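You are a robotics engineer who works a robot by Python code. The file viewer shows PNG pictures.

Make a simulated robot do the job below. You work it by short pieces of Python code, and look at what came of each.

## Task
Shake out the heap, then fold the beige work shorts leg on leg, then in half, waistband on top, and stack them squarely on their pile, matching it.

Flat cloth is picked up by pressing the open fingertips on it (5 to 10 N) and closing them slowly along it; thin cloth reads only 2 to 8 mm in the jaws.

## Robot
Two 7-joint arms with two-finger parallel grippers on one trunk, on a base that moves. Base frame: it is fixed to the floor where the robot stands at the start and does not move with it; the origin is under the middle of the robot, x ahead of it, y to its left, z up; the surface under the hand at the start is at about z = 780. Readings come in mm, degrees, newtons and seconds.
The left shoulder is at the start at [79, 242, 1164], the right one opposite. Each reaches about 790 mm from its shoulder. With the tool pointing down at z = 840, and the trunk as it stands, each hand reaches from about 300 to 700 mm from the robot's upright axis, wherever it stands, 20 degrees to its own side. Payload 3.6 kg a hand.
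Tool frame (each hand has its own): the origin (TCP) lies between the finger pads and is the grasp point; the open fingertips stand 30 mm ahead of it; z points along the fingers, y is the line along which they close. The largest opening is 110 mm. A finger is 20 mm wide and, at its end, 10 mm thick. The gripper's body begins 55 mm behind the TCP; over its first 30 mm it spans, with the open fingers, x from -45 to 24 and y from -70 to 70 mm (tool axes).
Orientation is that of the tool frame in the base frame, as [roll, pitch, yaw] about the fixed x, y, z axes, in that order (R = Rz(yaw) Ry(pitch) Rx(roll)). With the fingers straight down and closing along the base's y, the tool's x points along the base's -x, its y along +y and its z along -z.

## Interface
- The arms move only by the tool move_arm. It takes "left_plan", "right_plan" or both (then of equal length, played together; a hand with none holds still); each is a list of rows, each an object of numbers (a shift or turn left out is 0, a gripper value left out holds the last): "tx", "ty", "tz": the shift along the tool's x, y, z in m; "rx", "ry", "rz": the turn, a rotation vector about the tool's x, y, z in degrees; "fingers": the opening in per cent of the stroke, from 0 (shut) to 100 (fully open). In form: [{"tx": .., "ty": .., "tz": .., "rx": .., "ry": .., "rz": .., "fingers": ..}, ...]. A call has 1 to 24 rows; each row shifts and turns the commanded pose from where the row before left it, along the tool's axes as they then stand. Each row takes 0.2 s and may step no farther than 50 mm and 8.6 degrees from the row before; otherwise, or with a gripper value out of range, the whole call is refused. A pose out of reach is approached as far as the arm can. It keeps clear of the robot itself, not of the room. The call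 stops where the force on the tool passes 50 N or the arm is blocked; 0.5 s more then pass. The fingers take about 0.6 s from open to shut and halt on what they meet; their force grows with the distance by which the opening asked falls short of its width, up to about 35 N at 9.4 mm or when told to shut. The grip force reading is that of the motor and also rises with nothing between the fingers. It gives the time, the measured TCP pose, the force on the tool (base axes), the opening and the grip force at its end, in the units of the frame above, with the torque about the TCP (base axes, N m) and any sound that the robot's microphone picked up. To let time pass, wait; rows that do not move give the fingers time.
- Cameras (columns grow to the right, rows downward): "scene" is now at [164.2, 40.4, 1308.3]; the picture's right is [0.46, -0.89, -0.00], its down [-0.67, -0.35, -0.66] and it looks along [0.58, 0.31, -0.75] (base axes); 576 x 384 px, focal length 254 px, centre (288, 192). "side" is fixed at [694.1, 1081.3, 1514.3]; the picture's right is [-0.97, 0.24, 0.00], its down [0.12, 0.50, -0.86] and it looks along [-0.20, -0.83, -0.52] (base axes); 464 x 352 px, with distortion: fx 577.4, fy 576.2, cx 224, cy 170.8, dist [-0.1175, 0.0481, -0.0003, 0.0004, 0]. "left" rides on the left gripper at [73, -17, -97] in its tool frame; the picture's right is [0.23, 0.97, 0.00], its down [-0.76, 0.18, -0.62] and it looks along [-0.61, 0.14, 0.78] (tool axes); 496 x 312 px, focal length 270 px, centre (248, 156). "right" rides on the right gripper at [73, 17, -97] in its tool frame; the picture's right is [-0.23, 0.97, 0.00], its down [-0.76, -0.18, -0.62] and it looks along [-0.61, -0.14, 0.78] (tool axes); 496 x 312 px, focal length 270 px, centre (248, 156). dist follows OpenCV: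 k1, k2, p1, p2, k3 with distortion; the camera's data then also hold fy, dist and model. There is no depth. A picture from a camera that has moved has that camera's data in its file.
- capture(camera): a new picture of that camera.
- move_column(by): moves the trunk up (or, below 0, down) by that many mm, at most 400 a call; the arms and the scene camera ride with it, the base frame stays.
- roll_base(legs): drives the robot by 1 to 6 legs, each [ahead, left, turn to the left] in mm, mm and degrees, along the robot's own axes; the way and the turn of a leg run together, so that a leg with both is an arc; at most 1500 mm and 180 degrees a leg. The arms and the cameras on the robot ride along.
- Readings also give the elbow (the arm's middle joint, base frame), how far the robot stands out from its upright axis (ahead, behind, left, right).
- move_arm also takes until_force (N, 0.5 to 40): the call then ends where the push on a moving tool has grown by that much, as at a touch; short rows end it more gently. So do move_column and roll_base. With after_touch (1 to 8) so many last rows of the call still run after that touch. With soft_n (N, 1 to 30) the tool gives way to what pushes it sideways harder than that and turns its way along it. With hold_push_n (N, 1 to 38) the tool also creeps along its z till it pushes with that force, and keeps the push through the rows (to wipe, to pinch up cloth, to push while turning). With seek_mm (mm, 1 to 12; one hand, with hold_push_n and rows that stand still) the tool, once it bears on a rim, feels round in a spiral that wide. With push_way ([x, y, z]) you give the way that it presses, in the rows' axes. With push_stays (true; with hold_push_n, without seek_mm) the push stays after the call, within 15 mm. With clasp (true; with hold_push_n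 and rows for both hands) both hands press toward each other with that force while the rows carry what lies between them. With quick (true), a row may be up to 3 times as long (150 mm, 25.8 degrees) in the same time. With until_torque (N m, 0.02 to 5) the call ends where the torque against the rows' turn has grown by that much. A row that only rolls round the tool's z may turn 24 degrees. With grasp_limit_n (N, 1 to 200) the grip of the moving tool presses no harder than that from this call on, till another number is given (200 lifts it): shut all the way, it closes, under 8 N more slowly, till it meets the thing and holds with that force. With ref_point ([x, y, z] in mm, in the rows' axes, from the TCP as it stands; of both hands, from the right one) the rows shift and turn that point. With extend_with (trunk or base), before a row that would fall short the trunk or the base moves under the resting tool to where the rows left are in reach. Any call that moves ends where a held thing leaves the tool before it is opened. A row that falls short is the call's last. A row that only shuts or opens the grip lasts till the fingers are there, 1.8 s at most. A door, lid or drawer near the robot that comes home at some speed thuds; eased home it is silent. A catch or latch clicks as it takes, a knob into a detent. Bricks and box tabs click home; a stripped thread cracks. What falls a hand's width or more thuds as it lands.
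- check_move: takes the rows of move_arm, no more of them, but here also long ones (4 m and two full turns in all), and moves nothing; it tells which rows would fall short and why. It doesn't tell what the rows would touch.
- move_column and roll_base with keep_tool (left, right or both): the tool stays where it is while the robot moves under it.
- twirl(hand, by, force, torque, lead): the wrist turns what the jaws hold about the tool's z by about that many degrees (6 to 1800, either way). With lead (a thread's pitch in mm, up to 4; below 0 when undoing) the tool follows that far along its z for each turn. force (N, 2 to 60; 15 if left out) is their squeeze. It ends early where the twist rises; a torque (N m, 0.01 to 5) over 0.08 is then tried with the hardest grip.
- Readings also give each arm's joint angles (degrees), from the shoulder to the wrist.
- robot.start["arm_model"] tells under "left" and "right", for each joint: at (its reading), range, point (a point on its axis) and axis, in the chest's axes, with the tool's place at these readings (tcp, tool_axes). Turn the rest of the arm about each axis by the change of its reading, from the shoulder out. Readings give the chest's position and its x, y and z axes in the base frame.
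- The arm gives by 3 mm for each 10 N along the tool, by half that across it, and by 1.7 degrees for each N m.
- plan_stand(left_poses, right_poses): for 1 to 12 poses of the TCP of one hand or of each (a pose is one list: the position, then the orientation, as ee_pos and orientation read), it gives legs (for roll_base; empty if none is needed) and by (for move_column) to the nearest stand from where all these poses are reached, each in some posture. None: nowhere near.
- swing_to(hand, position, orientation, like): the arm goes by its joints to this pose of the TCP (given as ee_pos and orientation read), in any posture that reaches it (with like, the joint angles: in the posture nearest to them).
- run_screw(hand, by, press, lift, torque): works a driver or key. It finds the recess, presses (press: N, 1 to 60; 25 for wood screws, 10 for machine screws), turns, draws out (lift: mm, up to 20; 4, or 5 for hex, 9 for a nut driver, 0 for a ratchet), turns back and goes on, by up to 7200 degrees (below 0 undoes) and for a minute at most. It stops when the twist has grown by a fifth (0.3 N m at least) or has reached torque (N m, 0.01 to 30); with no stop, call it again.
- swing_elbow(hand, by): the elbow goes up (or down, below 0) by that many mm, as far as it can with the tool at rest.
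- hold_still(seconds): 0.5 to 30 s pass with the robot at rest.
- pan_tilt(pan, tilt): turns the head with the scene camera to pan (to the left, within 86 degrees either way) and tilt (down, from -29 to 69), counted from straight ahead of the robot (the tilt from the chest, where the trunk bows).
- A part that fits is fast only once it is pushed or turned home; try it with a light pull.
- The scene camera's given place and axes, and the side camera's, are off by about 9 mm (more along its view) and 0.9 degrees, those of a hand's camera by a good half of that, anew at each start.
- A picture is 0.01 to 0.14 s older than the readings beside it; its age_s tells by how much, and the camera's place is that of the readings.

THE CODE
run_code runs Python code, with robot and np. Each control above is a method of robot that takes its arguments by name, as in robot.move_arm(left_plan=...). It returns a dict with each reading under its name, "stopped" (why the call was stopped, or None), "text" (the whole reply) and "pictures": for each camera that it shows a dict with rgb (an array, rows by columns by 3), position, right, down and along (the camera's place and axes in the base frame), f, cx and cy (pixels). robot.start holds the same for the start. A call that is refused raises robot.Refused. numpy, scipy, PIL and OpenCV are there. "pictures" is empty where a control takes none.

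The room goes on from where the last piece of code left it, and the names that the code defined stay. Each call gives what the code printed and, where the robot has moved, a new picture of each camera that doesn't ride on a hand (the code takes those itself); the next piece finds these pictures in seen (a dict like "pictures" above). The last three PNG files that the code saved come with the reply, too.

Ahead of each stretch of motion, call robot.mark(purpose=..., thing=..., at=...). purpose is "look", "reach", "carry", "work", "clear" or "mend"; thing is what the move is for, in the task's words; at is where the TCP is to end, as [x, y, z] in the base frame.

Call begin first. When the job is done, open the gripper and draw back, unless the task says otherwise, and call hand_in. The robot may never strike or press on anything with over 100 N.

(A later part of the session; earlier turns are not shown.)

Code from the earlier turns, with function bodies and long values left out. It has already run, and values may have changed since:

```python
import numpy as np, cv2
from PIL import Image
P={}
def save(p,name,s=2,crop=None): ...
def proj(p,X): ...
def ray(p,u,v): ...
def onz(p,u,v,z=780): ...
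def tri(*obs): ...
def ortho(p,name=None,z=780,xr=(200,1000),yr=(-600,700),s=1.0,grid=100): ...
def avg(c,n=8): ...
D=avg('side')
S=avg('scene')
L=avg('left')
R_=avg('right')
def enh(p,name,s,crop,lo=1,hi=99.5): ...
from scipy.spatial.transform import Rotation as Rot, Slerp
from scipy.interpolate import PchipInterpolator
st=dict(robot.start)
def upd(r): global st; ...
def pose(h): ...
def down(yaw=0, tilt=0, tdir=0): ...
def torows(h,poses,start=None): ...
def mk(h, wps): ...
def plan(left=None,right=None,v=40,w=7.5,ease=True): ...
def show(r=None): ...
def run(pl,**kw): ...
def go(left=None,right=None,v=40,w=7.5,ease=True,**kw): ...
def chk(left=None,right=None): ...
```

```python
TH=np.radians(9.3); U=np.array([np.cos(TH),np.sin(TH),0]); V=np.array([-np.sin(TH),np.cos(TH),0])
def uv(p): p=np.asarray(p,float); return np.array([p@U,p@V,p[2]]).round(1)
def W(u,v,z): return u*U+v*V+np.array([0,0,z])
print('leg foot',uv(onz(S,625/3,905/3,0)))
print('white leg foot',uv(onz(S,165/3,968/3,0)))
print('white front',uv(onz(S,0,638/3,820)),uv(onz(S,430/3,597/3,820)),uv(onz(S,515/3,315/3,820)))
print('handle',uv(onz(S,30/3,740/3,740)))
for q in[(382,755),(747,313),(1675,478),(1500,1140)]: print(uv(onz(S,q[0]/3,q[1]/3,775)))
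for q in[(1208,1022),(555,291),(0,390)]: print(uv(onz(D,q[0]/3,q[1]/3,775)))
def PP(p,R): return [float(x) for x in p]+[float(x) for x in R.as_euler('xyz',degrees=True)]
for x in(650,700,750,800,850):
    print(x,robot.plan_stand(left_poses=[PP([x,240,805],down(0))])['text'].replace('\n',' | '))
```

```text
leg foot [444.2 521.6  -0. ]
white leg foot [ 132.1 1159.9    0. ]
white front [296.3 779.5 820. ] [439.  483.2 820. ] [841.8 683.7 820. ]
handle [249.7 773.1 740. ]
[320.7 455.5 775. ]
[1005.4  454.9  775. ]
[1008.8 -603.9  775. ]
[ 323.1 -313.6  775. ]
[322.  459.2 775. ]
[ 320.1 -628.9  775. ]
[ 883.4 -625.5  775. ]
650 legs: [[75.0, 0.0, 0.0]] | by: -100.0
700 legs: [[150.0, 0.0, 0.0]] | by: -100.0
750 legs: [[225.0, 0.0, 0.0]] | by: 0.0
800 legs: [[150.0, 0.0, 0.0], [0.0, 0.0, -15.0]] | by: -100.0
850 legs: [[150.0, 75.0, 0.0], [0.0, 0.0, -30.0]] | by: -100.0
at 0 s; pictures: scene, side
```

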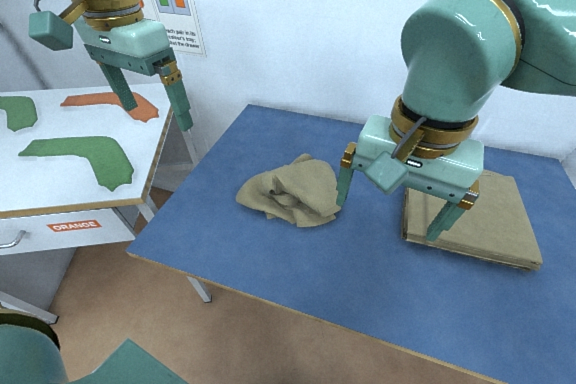

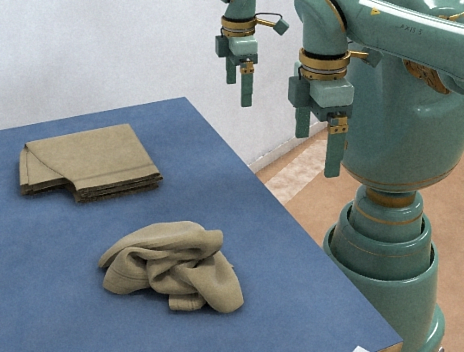

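```python
for t in (0,30):
  for x in(640,680,720,760,800,850):
    print(t,x,end=' '); chk(left=[([x,240,805],down(0,t,0))])
for x in(200,240,280):
    print(x,end=' '); chk(left=[([x,240,805],down(0))])
    print(x,end=' '); chk(right=[([x,0,805],down(0))])
```

```text
0 640 every row is in reach
0 680 left hand would fall short: row 1 (row 1: the arm is stretched; short by 26.0 mm and 0.0 degrees; the last pose is in reach with the trunk moved by -150.0 mm; with extend_with the robot looks for a place from which the rows are in reach)
0 720 left hand would fall short: row 1 (row 1: the arm is stretched; short by 72.0 mm and 0.0 degrees; the last pose is in reach with the trunk moved by -200.0 mm; with extend_with the robot looks for a place from which the rows are in reach)
0 760 left hand would fall short: row 1 (row 1: the arm is stretched; short by 118.0 mm and 0.0 degrees; the last pose is in reach with the trunk moved by -200.0 mm; with extend_with the robot looks for a place from which the rows are in reach)
0 800 left hand would fall short: row 1 (row 1: the arm is stretched; short by 164.0 mm and 0.0 degrees; no clear posture reaches the last pose from here; it does with the base 100.0 mm ahead and 0.0 to the left and the trunk moved by -150.0; with extend_with the robot looks for a place from which the rows are in reach)
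0 850 left hand would fall short: row 1 (row 1: the arm is stretched; short by 216.0 mm and 0.0 degrees; no clear posture reaches the last pose from here; it does with the base 200.0 mm ahead and 0.0 to the left and the trunk moved by -150.0; with extend_with the robot looks for a place from which the rows are in reach)
30 640 every row is in reach
30 680 every row is in reach
30 720 every row is in reach
30 760 left hand would fall short: row 1 (row 1: the arm is stretched; short by 19.0 mm and 1.0 degrees; the last pose is in reach with the trunk moved by -100.0 mm; with extend_with the robot looks for a place from which the rows are in reach)
30 800 left hand would fall short: row 1 (row 1: the arm is stretched; short by 69.0 mm and 4.0 degrees; the last pose is in reach with the trunk moved by -200.0 mm; with extend_with the robot looks for a place from which the rows are in reach)
30 850 left hand would fall short: row 1 (row 1: the arm is stretched; short by 131.0 mm and 7.0 degrees; the last pose is in reach with the trunk moved by -200.0 mm; with extend_with the robot looks for a place from which the rows are in reach)
200 left hand would fall short: row 1 (row 1: joint 4 at its end (1 is at the shoulder); short by 221.0 mm and 0.0 degrees; the last pose is in reach with the trunk moved by 50.0 mm; with extend_with the robot looks for a place from which the rows are in reach)
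200 right hand would fall short: row 1 (row 1: the arm would meet the robot's body; short by 171.0 mm and 0.0 degrees; the last pose is in reach with the trunk moved by 100.0 mm; with extend_with the robot looks for a place from which the rows are in reach)
240 left hand would fall short: row 1 (row 1: joint 4 at its end (1 is at the shoulder); short by 176.0 mm and 0.0 degrees; the last pose is in reach with the trunk moved by 50.0 mm; with extend_with the robot looks for a place from which the rows are in reach)
240 right hand would fall short: row 1 (row 1: the arm would meet the robot's body; short by 119.0 mm and 0.0 degrees; the last pose is in reach with the trunk moved by 50.0 mm; with extend_with the robot looks for a place from which the rows are in reach)
280 every row is in reach
280 every row is in reach
at 0 s; pictures: scene, side
```

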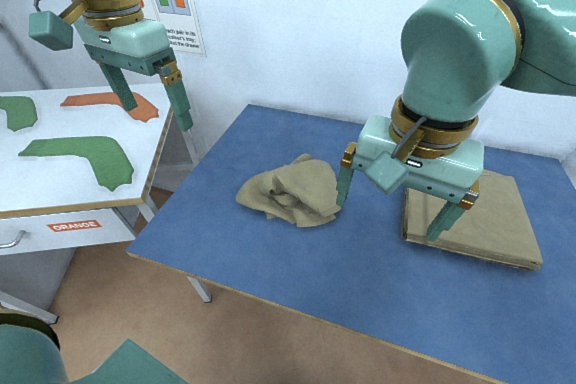

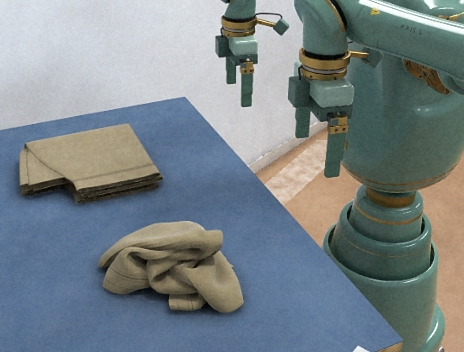

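```python
robot.mark(purpose='reach',thing='heap of beige work shorts',at=[590,335,805])
r=upd(robot.roll_base(legs=[[19,133,9.1]])); print(r['text'])
r=upd(robot.pan_tilt(pan=0,tilt=48)); 
r=go(left=[([590,365,930],down(-75),80)],right=[(W(400,-130,1080),down(9.3))])
print(r['pictures'].keys())
L=avg('left',4); S=avg('scene',4); D=avg('side',4)
save(L,'l.png',3)
```

```text
time: 1.7
left_ee_pos: [330.7, 582.6, 1116.5]
left_orientation: [-179.8, -0.6, -170.9]
left_force: [-0.4, -0.3, 0.3]
left_wrist_torque: [0.05, -0.04, -0.01]
left_width: 110.0
left_finger_force: 0.0
left_joint angles: [161.7, 74.0, -133.4, 114.7, 154.5, -124.5, 79.9]
left_elbow: [68.9, 686.9, 1249.1]
right_ee_pos: [409.2, 222.9, 1062.8]
right_orientation: [179.8, -0.2, -170.6]
right_force: [0.0, 0.3, 0.1]
right_wrist_torque: [-0.03, 0.0, 0.0]
right_width: 110.0
right_finger_force: 0.1
right_joint angles: [120.4, 9.5, -96.2, 99.7, -101.3, 101.1, -123.6]
right_elbow: [418.0, -67.9, 1272.1]
trunk travel left (down, up): [-280.0, 483.0]
robot x, y, heading: [7.8, 133.5, 9.0]
stands out: [470.0, 300.0, 610.0, 320.0]
chest position: [67.4, 145.5, 1167.4]
chest axes: [[0.9739, 0.1549, -0.1659], [-0.1573, 0.9875, -0.0011], [0.1636, 0.0272, 0.9861]]
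head pan, tilt: [27.6, 48.8]
left [590.0, 365.4, 930.4] [-180.0, -0.2, 105.0] F [-0.5, -0.2, 0.2] w 81.1 gf 0.0 J [99.6, 18.6, -99.1, 62.9, 124.2, -98.5, -9.9]
right [415.1, -63.8, 1080.2] [179.8, 0.0, -170.6] F [0.1, 0.1, 0.0] w 110.0 gf 0.2 J [133.4, 63.2, -105.8, 129.4, -105.9, 112.2, -152.6]
t 6.6 stopped None
  > left joints allow a turn about the tool's z of: [170.0, -200.0]
  > right joints allow a turn about the tool's z of: [330.0, -20.0]
dict_keys([])
at 7 s; pictures: scene, side, l.png
```

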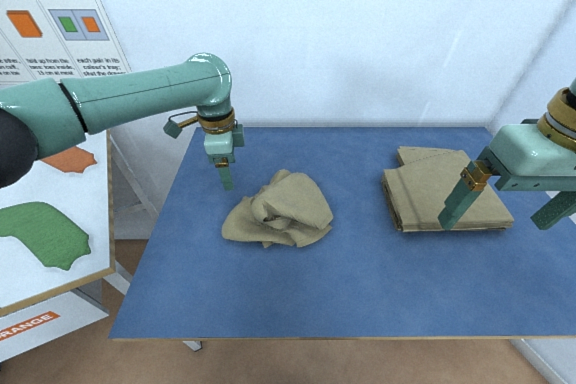

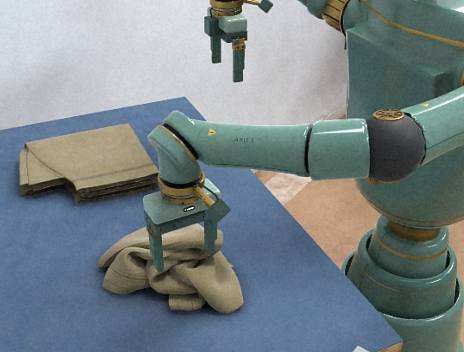

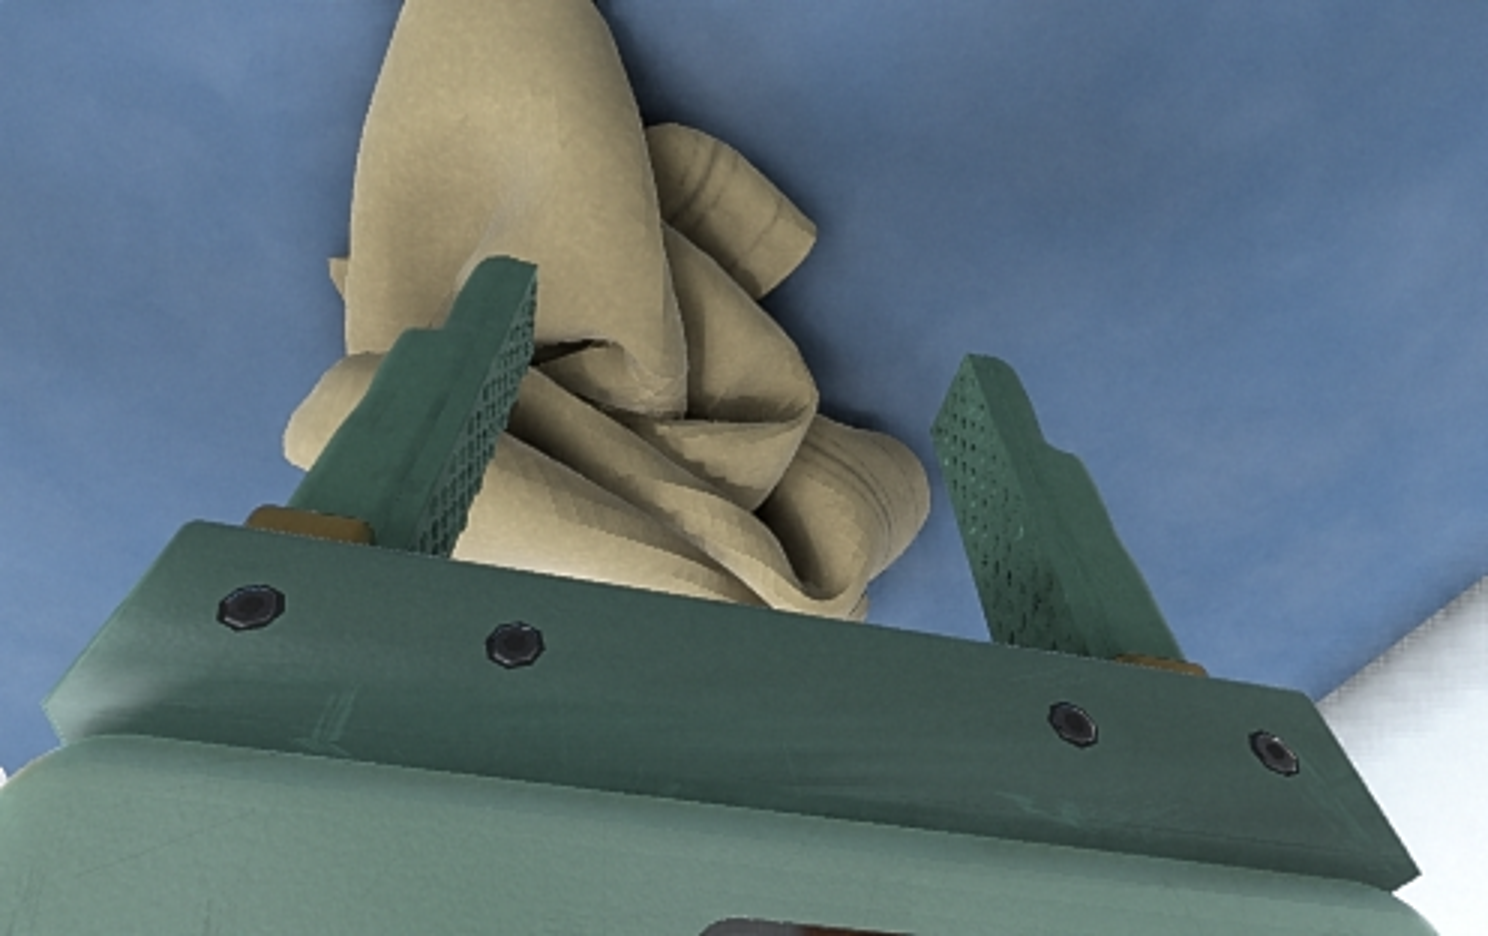

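```python
print(tri((D,90+637/8,210+785/8),(L,815/3,237/3),(P['left'],55+1043/7,40+672/7)))
for q in[(815,237),(665,125),(760,298),(665,220),(730,215),(925,500),(820,420)]: print(q,onz(L,q[0]/3,q[1]/3,795).round())
ortho(L,'a.png',z=795,xr=(450,780),yr=(150,480),s=3,grid=50)
enh(S,'b.png',7,(370,130,530,245))
```

```text
(array([613.92631538, 355.18805763, 793.62572829]), [2.3830816234566305, 4.335003492745568, 4.877271706763806])
(815, 237) [618. 356. 795.]
(665, 125) [565. 364. 795.]
(760, 298) [613. 330. 795.]
(665, 220) [576. 339. 795.]
(730, 215) [592. 350. 795.]
(925, 500) [709. 286. 795.]
(820, 420) [654. 299. 795.]
at 7 s; pictures: a.png, b.png
```

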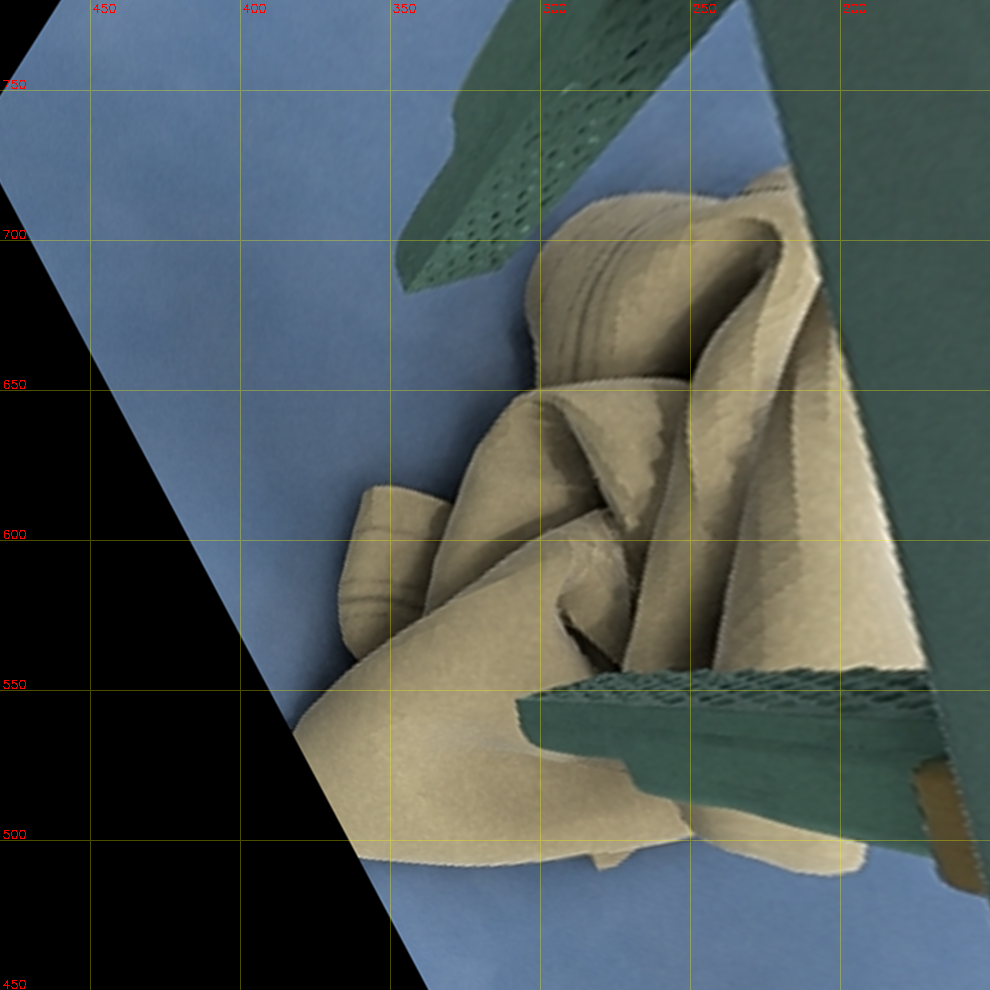

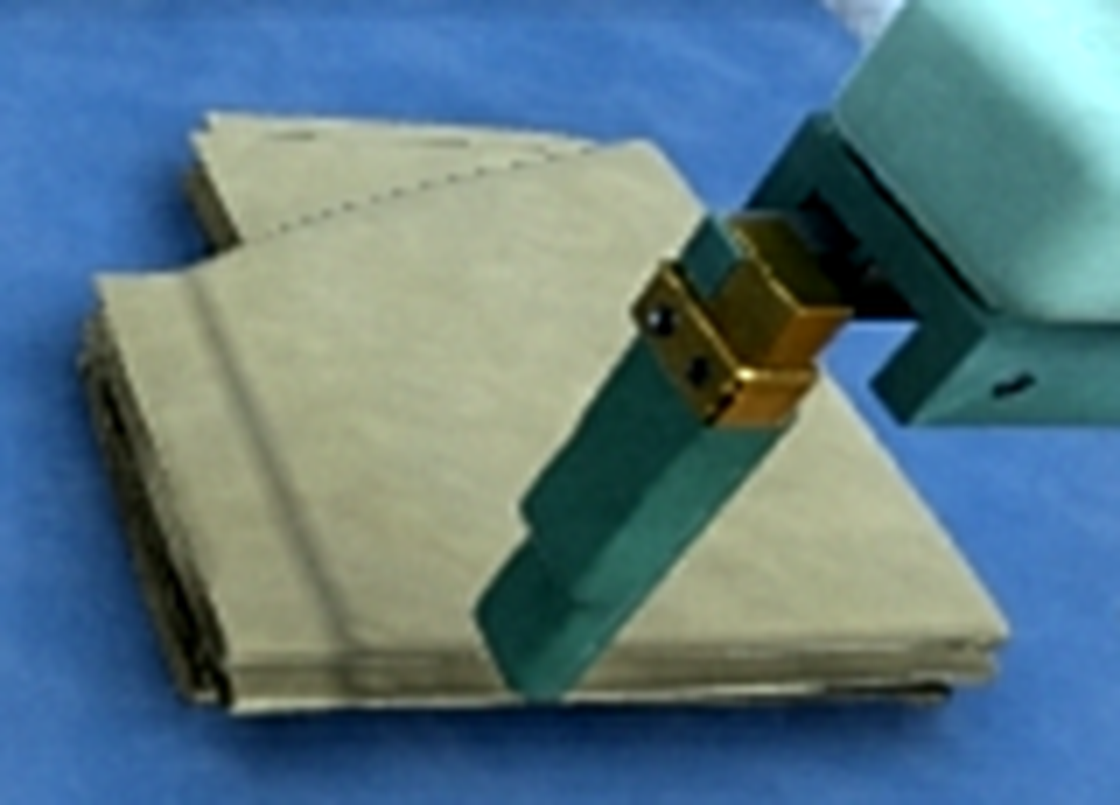

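```python
def still(h,n,fs=None):
    return [dict(tx=0.0) if fs is None else dict(fingers=float(fs[i])) for i in range(n)]
def touch(h,d=40,f=5,step=5):
    r=upd(robot.move_arm(**{h+'_plan':[dict(tz=step/1000)]*int(d/step)},until_force=f)); show(r); return r
def pinch(hs,push=7,n=10,extra=2):
    pl={}
    for h in hs:
        fs=list(np.linspace(st[h+'_width']/1.1,0,n+1)[1:])+[0]*extra
        pl[h+'_plan']=still(h,len(fs),fs)
    r=upd(robot.move_arm(**pl,hold_push_n=push)); show(r); return r
robot.mark(purpose='reach',thing='waistband of the beige work shorts',at=[606,349,808])
go(left=[([606,351,870],down(-95),52),([606,349,832],down(-95),52)],v=30)
L=avg('left',2); save(L,'l.png',2)
touch('left',40,5)
L=avg('left',2); save(L,'l2.png',2)
```

```text
left [605.4, 349.7, 832.3] [179.9, 0.1, 84.9] F [-0.3, -0.1, 0.8] w 51.0 gf 0.1 J [87.6, 9.8, -96.9, 46.3, 114.0, -89.7, -40.2]
right [415.1, -63.7, 1080.2] [179.8, 0.1, -170.6] F [-0.1, 0.1, 0.2] w 110.0 gf 0.0 J [133.4, 63.2, -105.8, 129.4, -105.9, 112.2, -152.5]
t 8.2 stopped None
  > left joints allow a turn about the tool's z of: [130.0, -230.0]
left [605.7, 349.1, 813.7] [179.9, 0.1, 84.9] F [0.1, -0.1, 1.7] w 50.8 gf 0.0 J [85.4, 8.2, -96.3, 42.8, 112.2, -88.0, -42.4]
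right [414.7, -63.9, 1080.3] [179.8, 0.1, -170.6] F [-0.2, 0.0, 0.1] w 110.0 gf 0.1 J [133.4, 63.2, -105.8, 129.4, -105.9, 112.2, -152.5]
t 10.1 stopped stopped in row 6 (left hand): the force on the tool changed by as much as was asked; the commanded pose now lies on the row's line, as far along as the tool got
  > left joints allow a turn about the tool's z of: [130.0, -220.0]
  > stopped in row 6 (left hand): the force on the tool changed by as much as was asked; the commanded pose now lies on the row's line, as far along as the tool got
at 10 s; pictures: scene, side, l.png, l2.png
```

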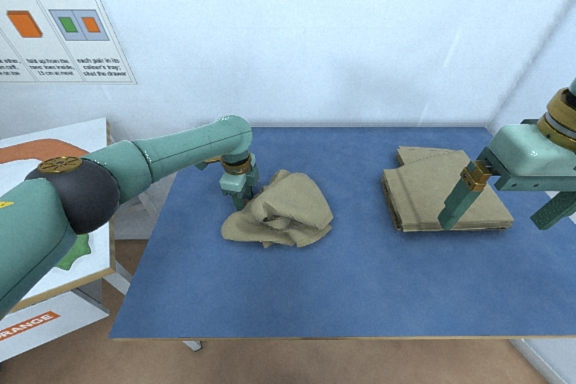

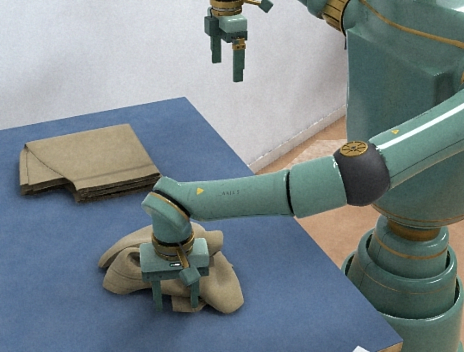

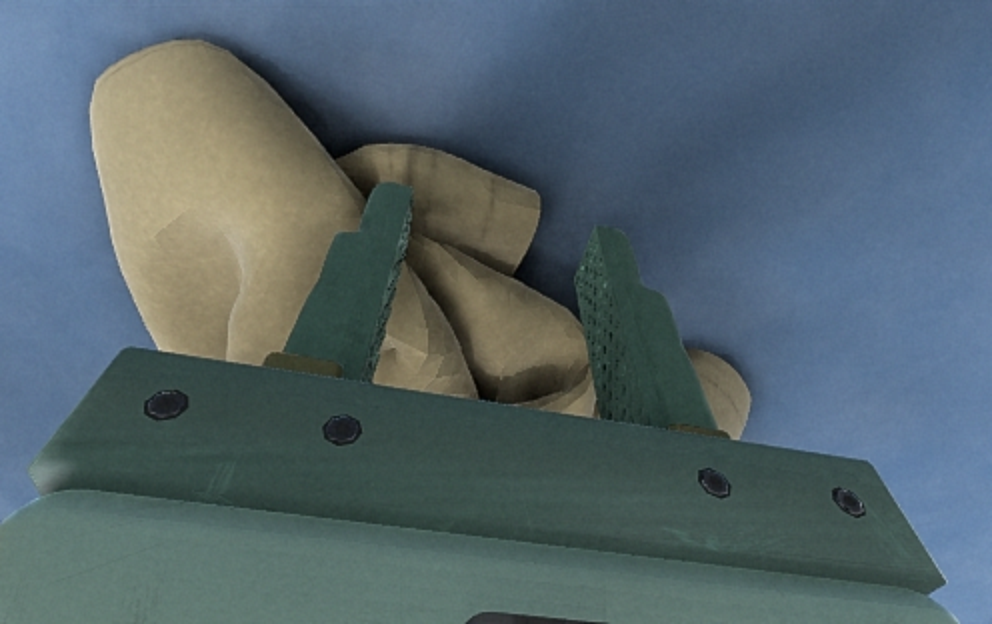

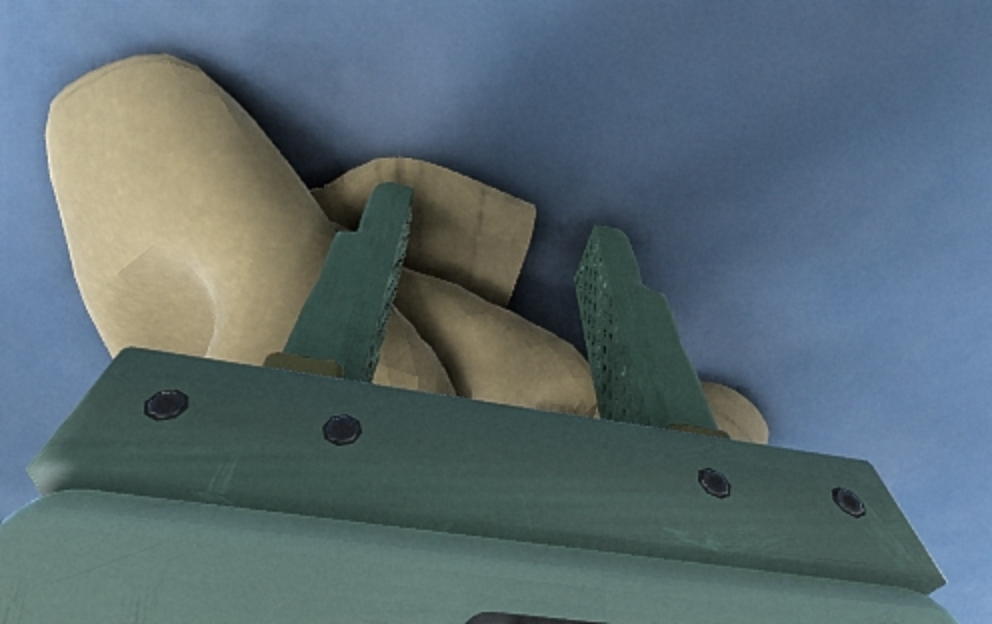

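```python
pinch(['left'],7,8,3)
L=avg('left',2); save(L,'l.png',2)
```

```text
left [605.7, 349.5, 810.3] [180.0, 0.1, 85.1] F [0.2, 0.3, 6.5] w 10.5 gf 32.7 J [84.9, 7.7, -96.0, 41.7, 111.9, -87.9, -42.9]
right [414.7, -63.9, 1080.2] [179.8, 0.1, -170.6] F [0.0, 0.1, 0.2] w 110.0 gf 0.0 J [133.4, 63.2, -105.8, 129.4, -105.9, 112.1, -152.5]
t 13.1 stopped None
  > left joints allow a turn about the tool's z of: [130.0, -220.0]
at 13 s; pictures: scene, side, l.png
```

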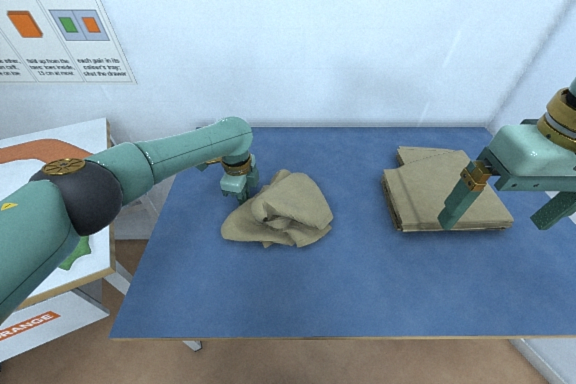

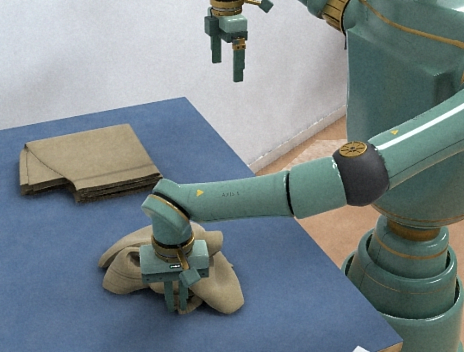

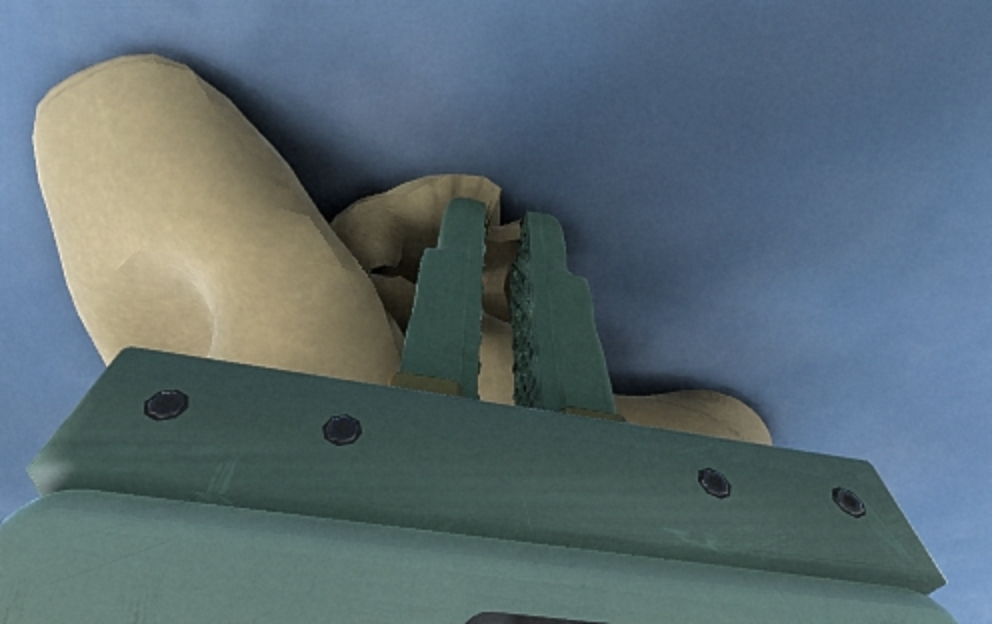

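```python
robot.mark(purpose='work',thing='shake out the beige work shorts',at=list(W(600,200,1430)))
r=go(left=[([600,345,900],None),(W(600,200,1200),down(-80))],v=35)
S1=avg('scene',2);D1=avg('side',2)
save(D1,'d.png',2); save(S1,'s.png',2)
```

```text
left [559.7, 294.0, 1197.0] [-180.0, 0.1, 99.8] F [-0.2, -0.4, -2.0] w 9.7 gf 29.9 J [127.0, 7.4, -96.9, 52.4, 161.4, -130.8, 4.7]
right [415.2, -63.9, 1080.1] [179.8, 0.0, -170.6] F [0.2, -0.1, 0.1] w 110.0 gf 0.1 J [133.3, 63.2, -105.8, 129.4, -105.9, 112.1, -152.5]
t 16.8 stopped None
  > left joints allow a turn about the tool's z of: [200.0, -170.0]
at 18 s; pictures: scene, side, d.png, s.png
```

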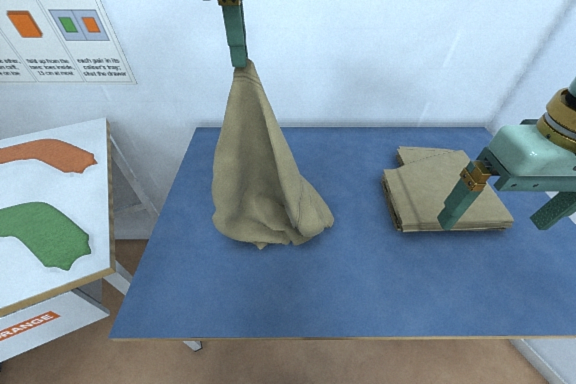

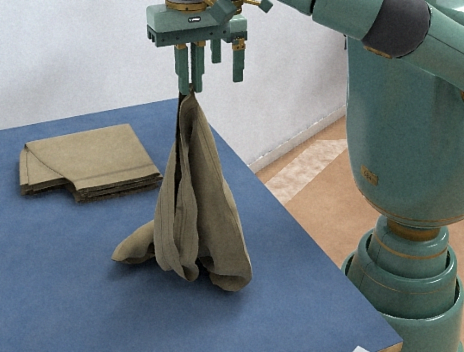

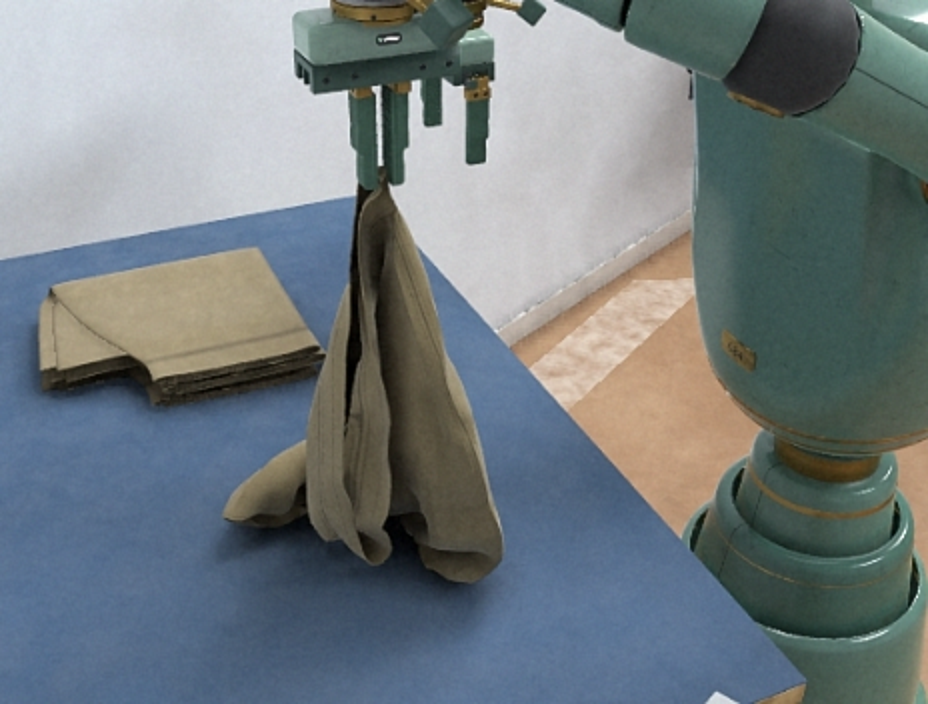

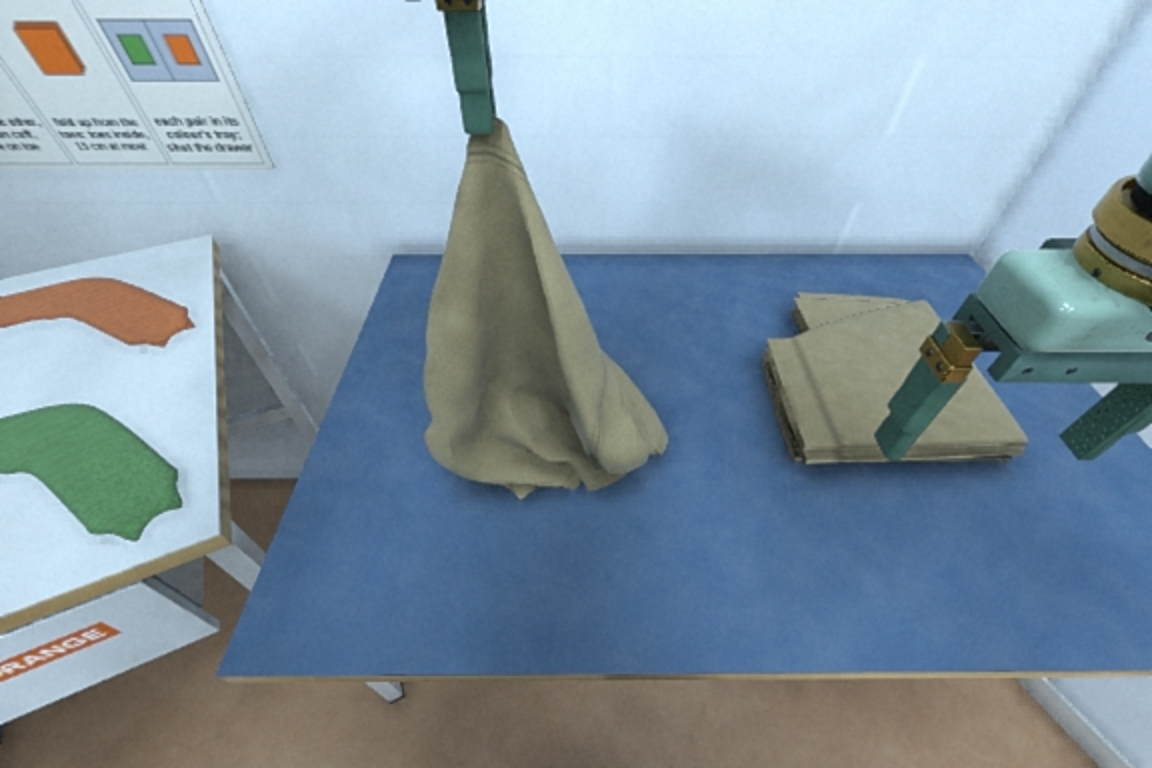

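```python
r=upd(robot.move_column(by=280)); print(r['text'])
robot.hold_still(seconds=1.0)
S1=avg('scene',4);D1=avg('side',4);R1=avg('right',4)
enh(D1,'d.png',4,(100,0,330,300)); enh(S1,'s.png',4,(150,30,380,330)); save(R1,'r.png',2)
```

```text
time: 20.8
left_ee_pos: [559.8, 294.2, 1360.7]
left_orientation: [179.9, 0.1, 99.9]
left_force: [-0.4, -0.2, -2.4]
left_wrist_torque: [0.03, -0.06, 0.02]
left_width: 9.7
left_finger_force: 30.8
left_joint angles: [116.8, -5.0, -97.2, 24.0, 161.0, -137.9, -6.2]
left_elbow: [296.0, 367.9, 1454.0]
left hand out of reach, approached as far as the arm can: row 1
right_ee_pos: [415.1, -63.6, 1244.0]
right_orientation: [179.8, 0.1, -170.7]
right_force: [-0.1, -0.1, 0.1]
right_wrist_torque: [0.01, 0.0, 0.0]
right_width: 110.0
right_finger_force: 0.0
right_joint angles: [126.8, 58.4, -110.0, 120.8, -105.2, 108.4, -155.9]
right_elbow: [281.1, -321.0, 1428.1]
trunk travel left (down, up): [-446.0, 318.0]
robot x, y, heading: [7.9, 133.0, 8.9]
stands out: [620.0, 300.0, 300.0, 560.0]
chest position: [26.6, 137.4, 1332.2]
chest axes: [[0.9864, 0.1567, -0.0496], [-0.1569, 0.9876, 0.0001], [0.049, 0.0077, 0.9988]]
head pan, tilt: [0.0, 47.9]
at 24 s; pictures: scene, side, d.png, s.png, r.png
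```

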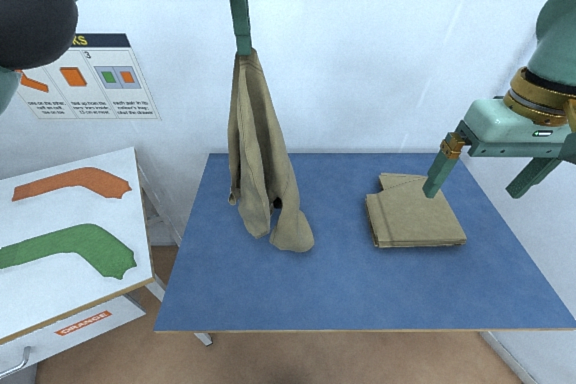

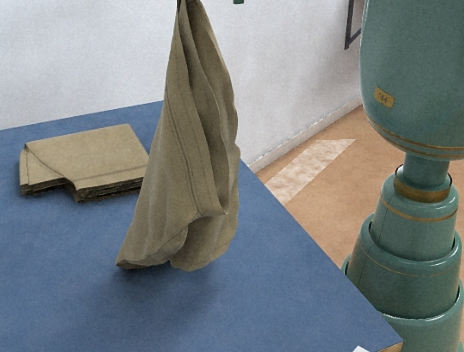

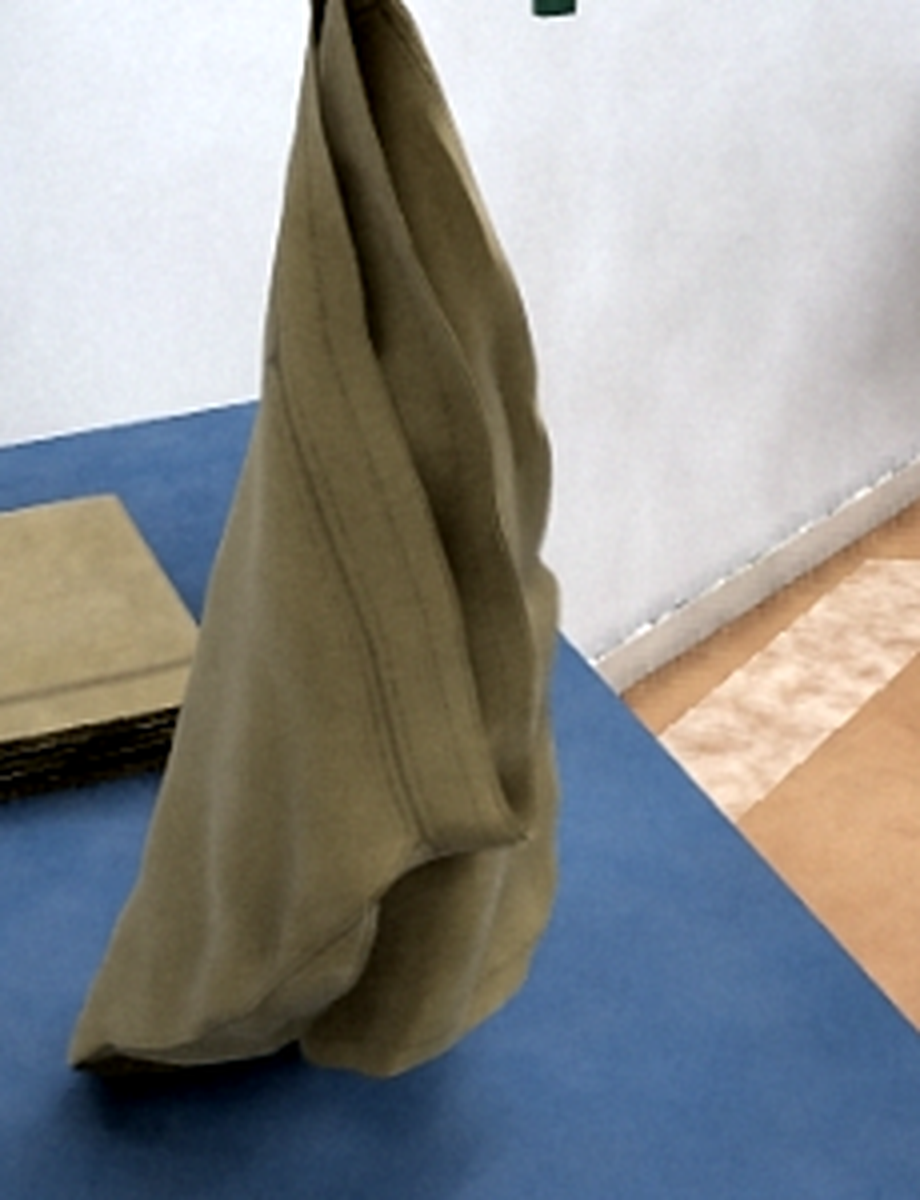

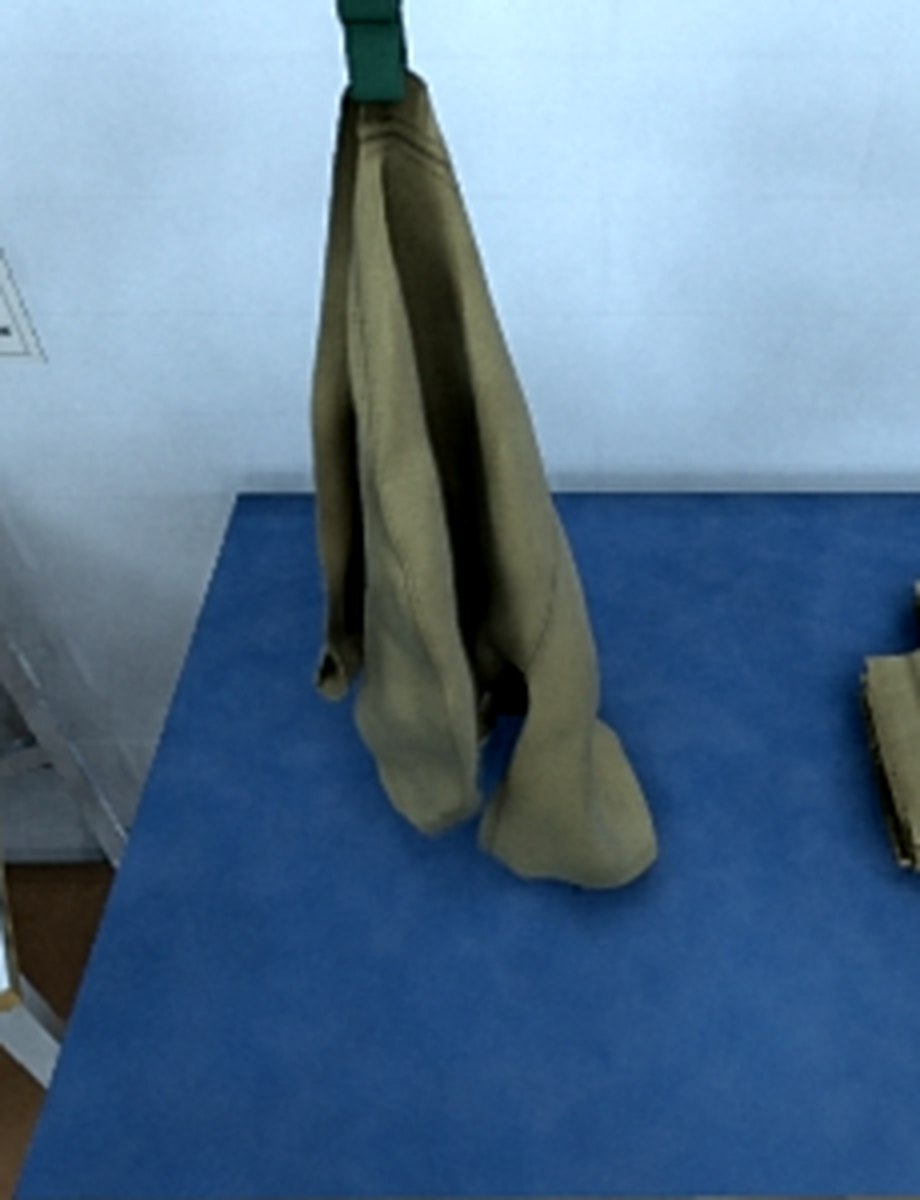

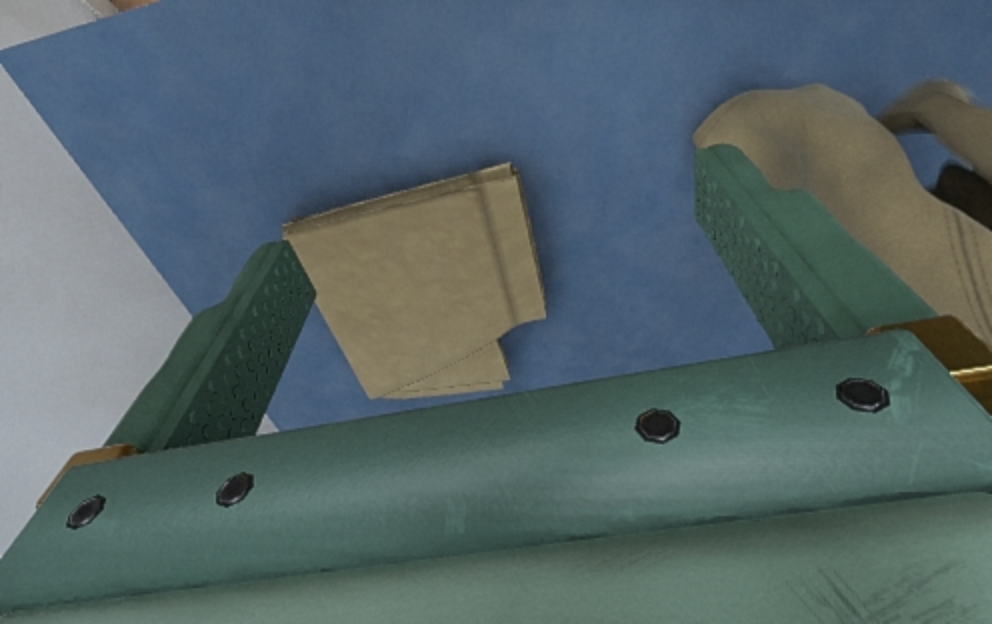

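```python
S1=avg('scene',4);D1=avg('side',4);L1=avg('left',4)
enh(D1,'d.png',5,(100,0,280,290)); enh(S1,'s.png',6,(200,30,340,265)); enh(L1,'l.png',4,(100,0,400,230))
print(tri((D1,100+525/4,838/4),(S1,150+332/4,30+695/4)))
```

```text
(array([504.50916585, 352.69322204, 986.18606732]), [0.11550837142186038, 0.1155083714221155])
at 26 s; pictures: d.png, s.png, l.png
```

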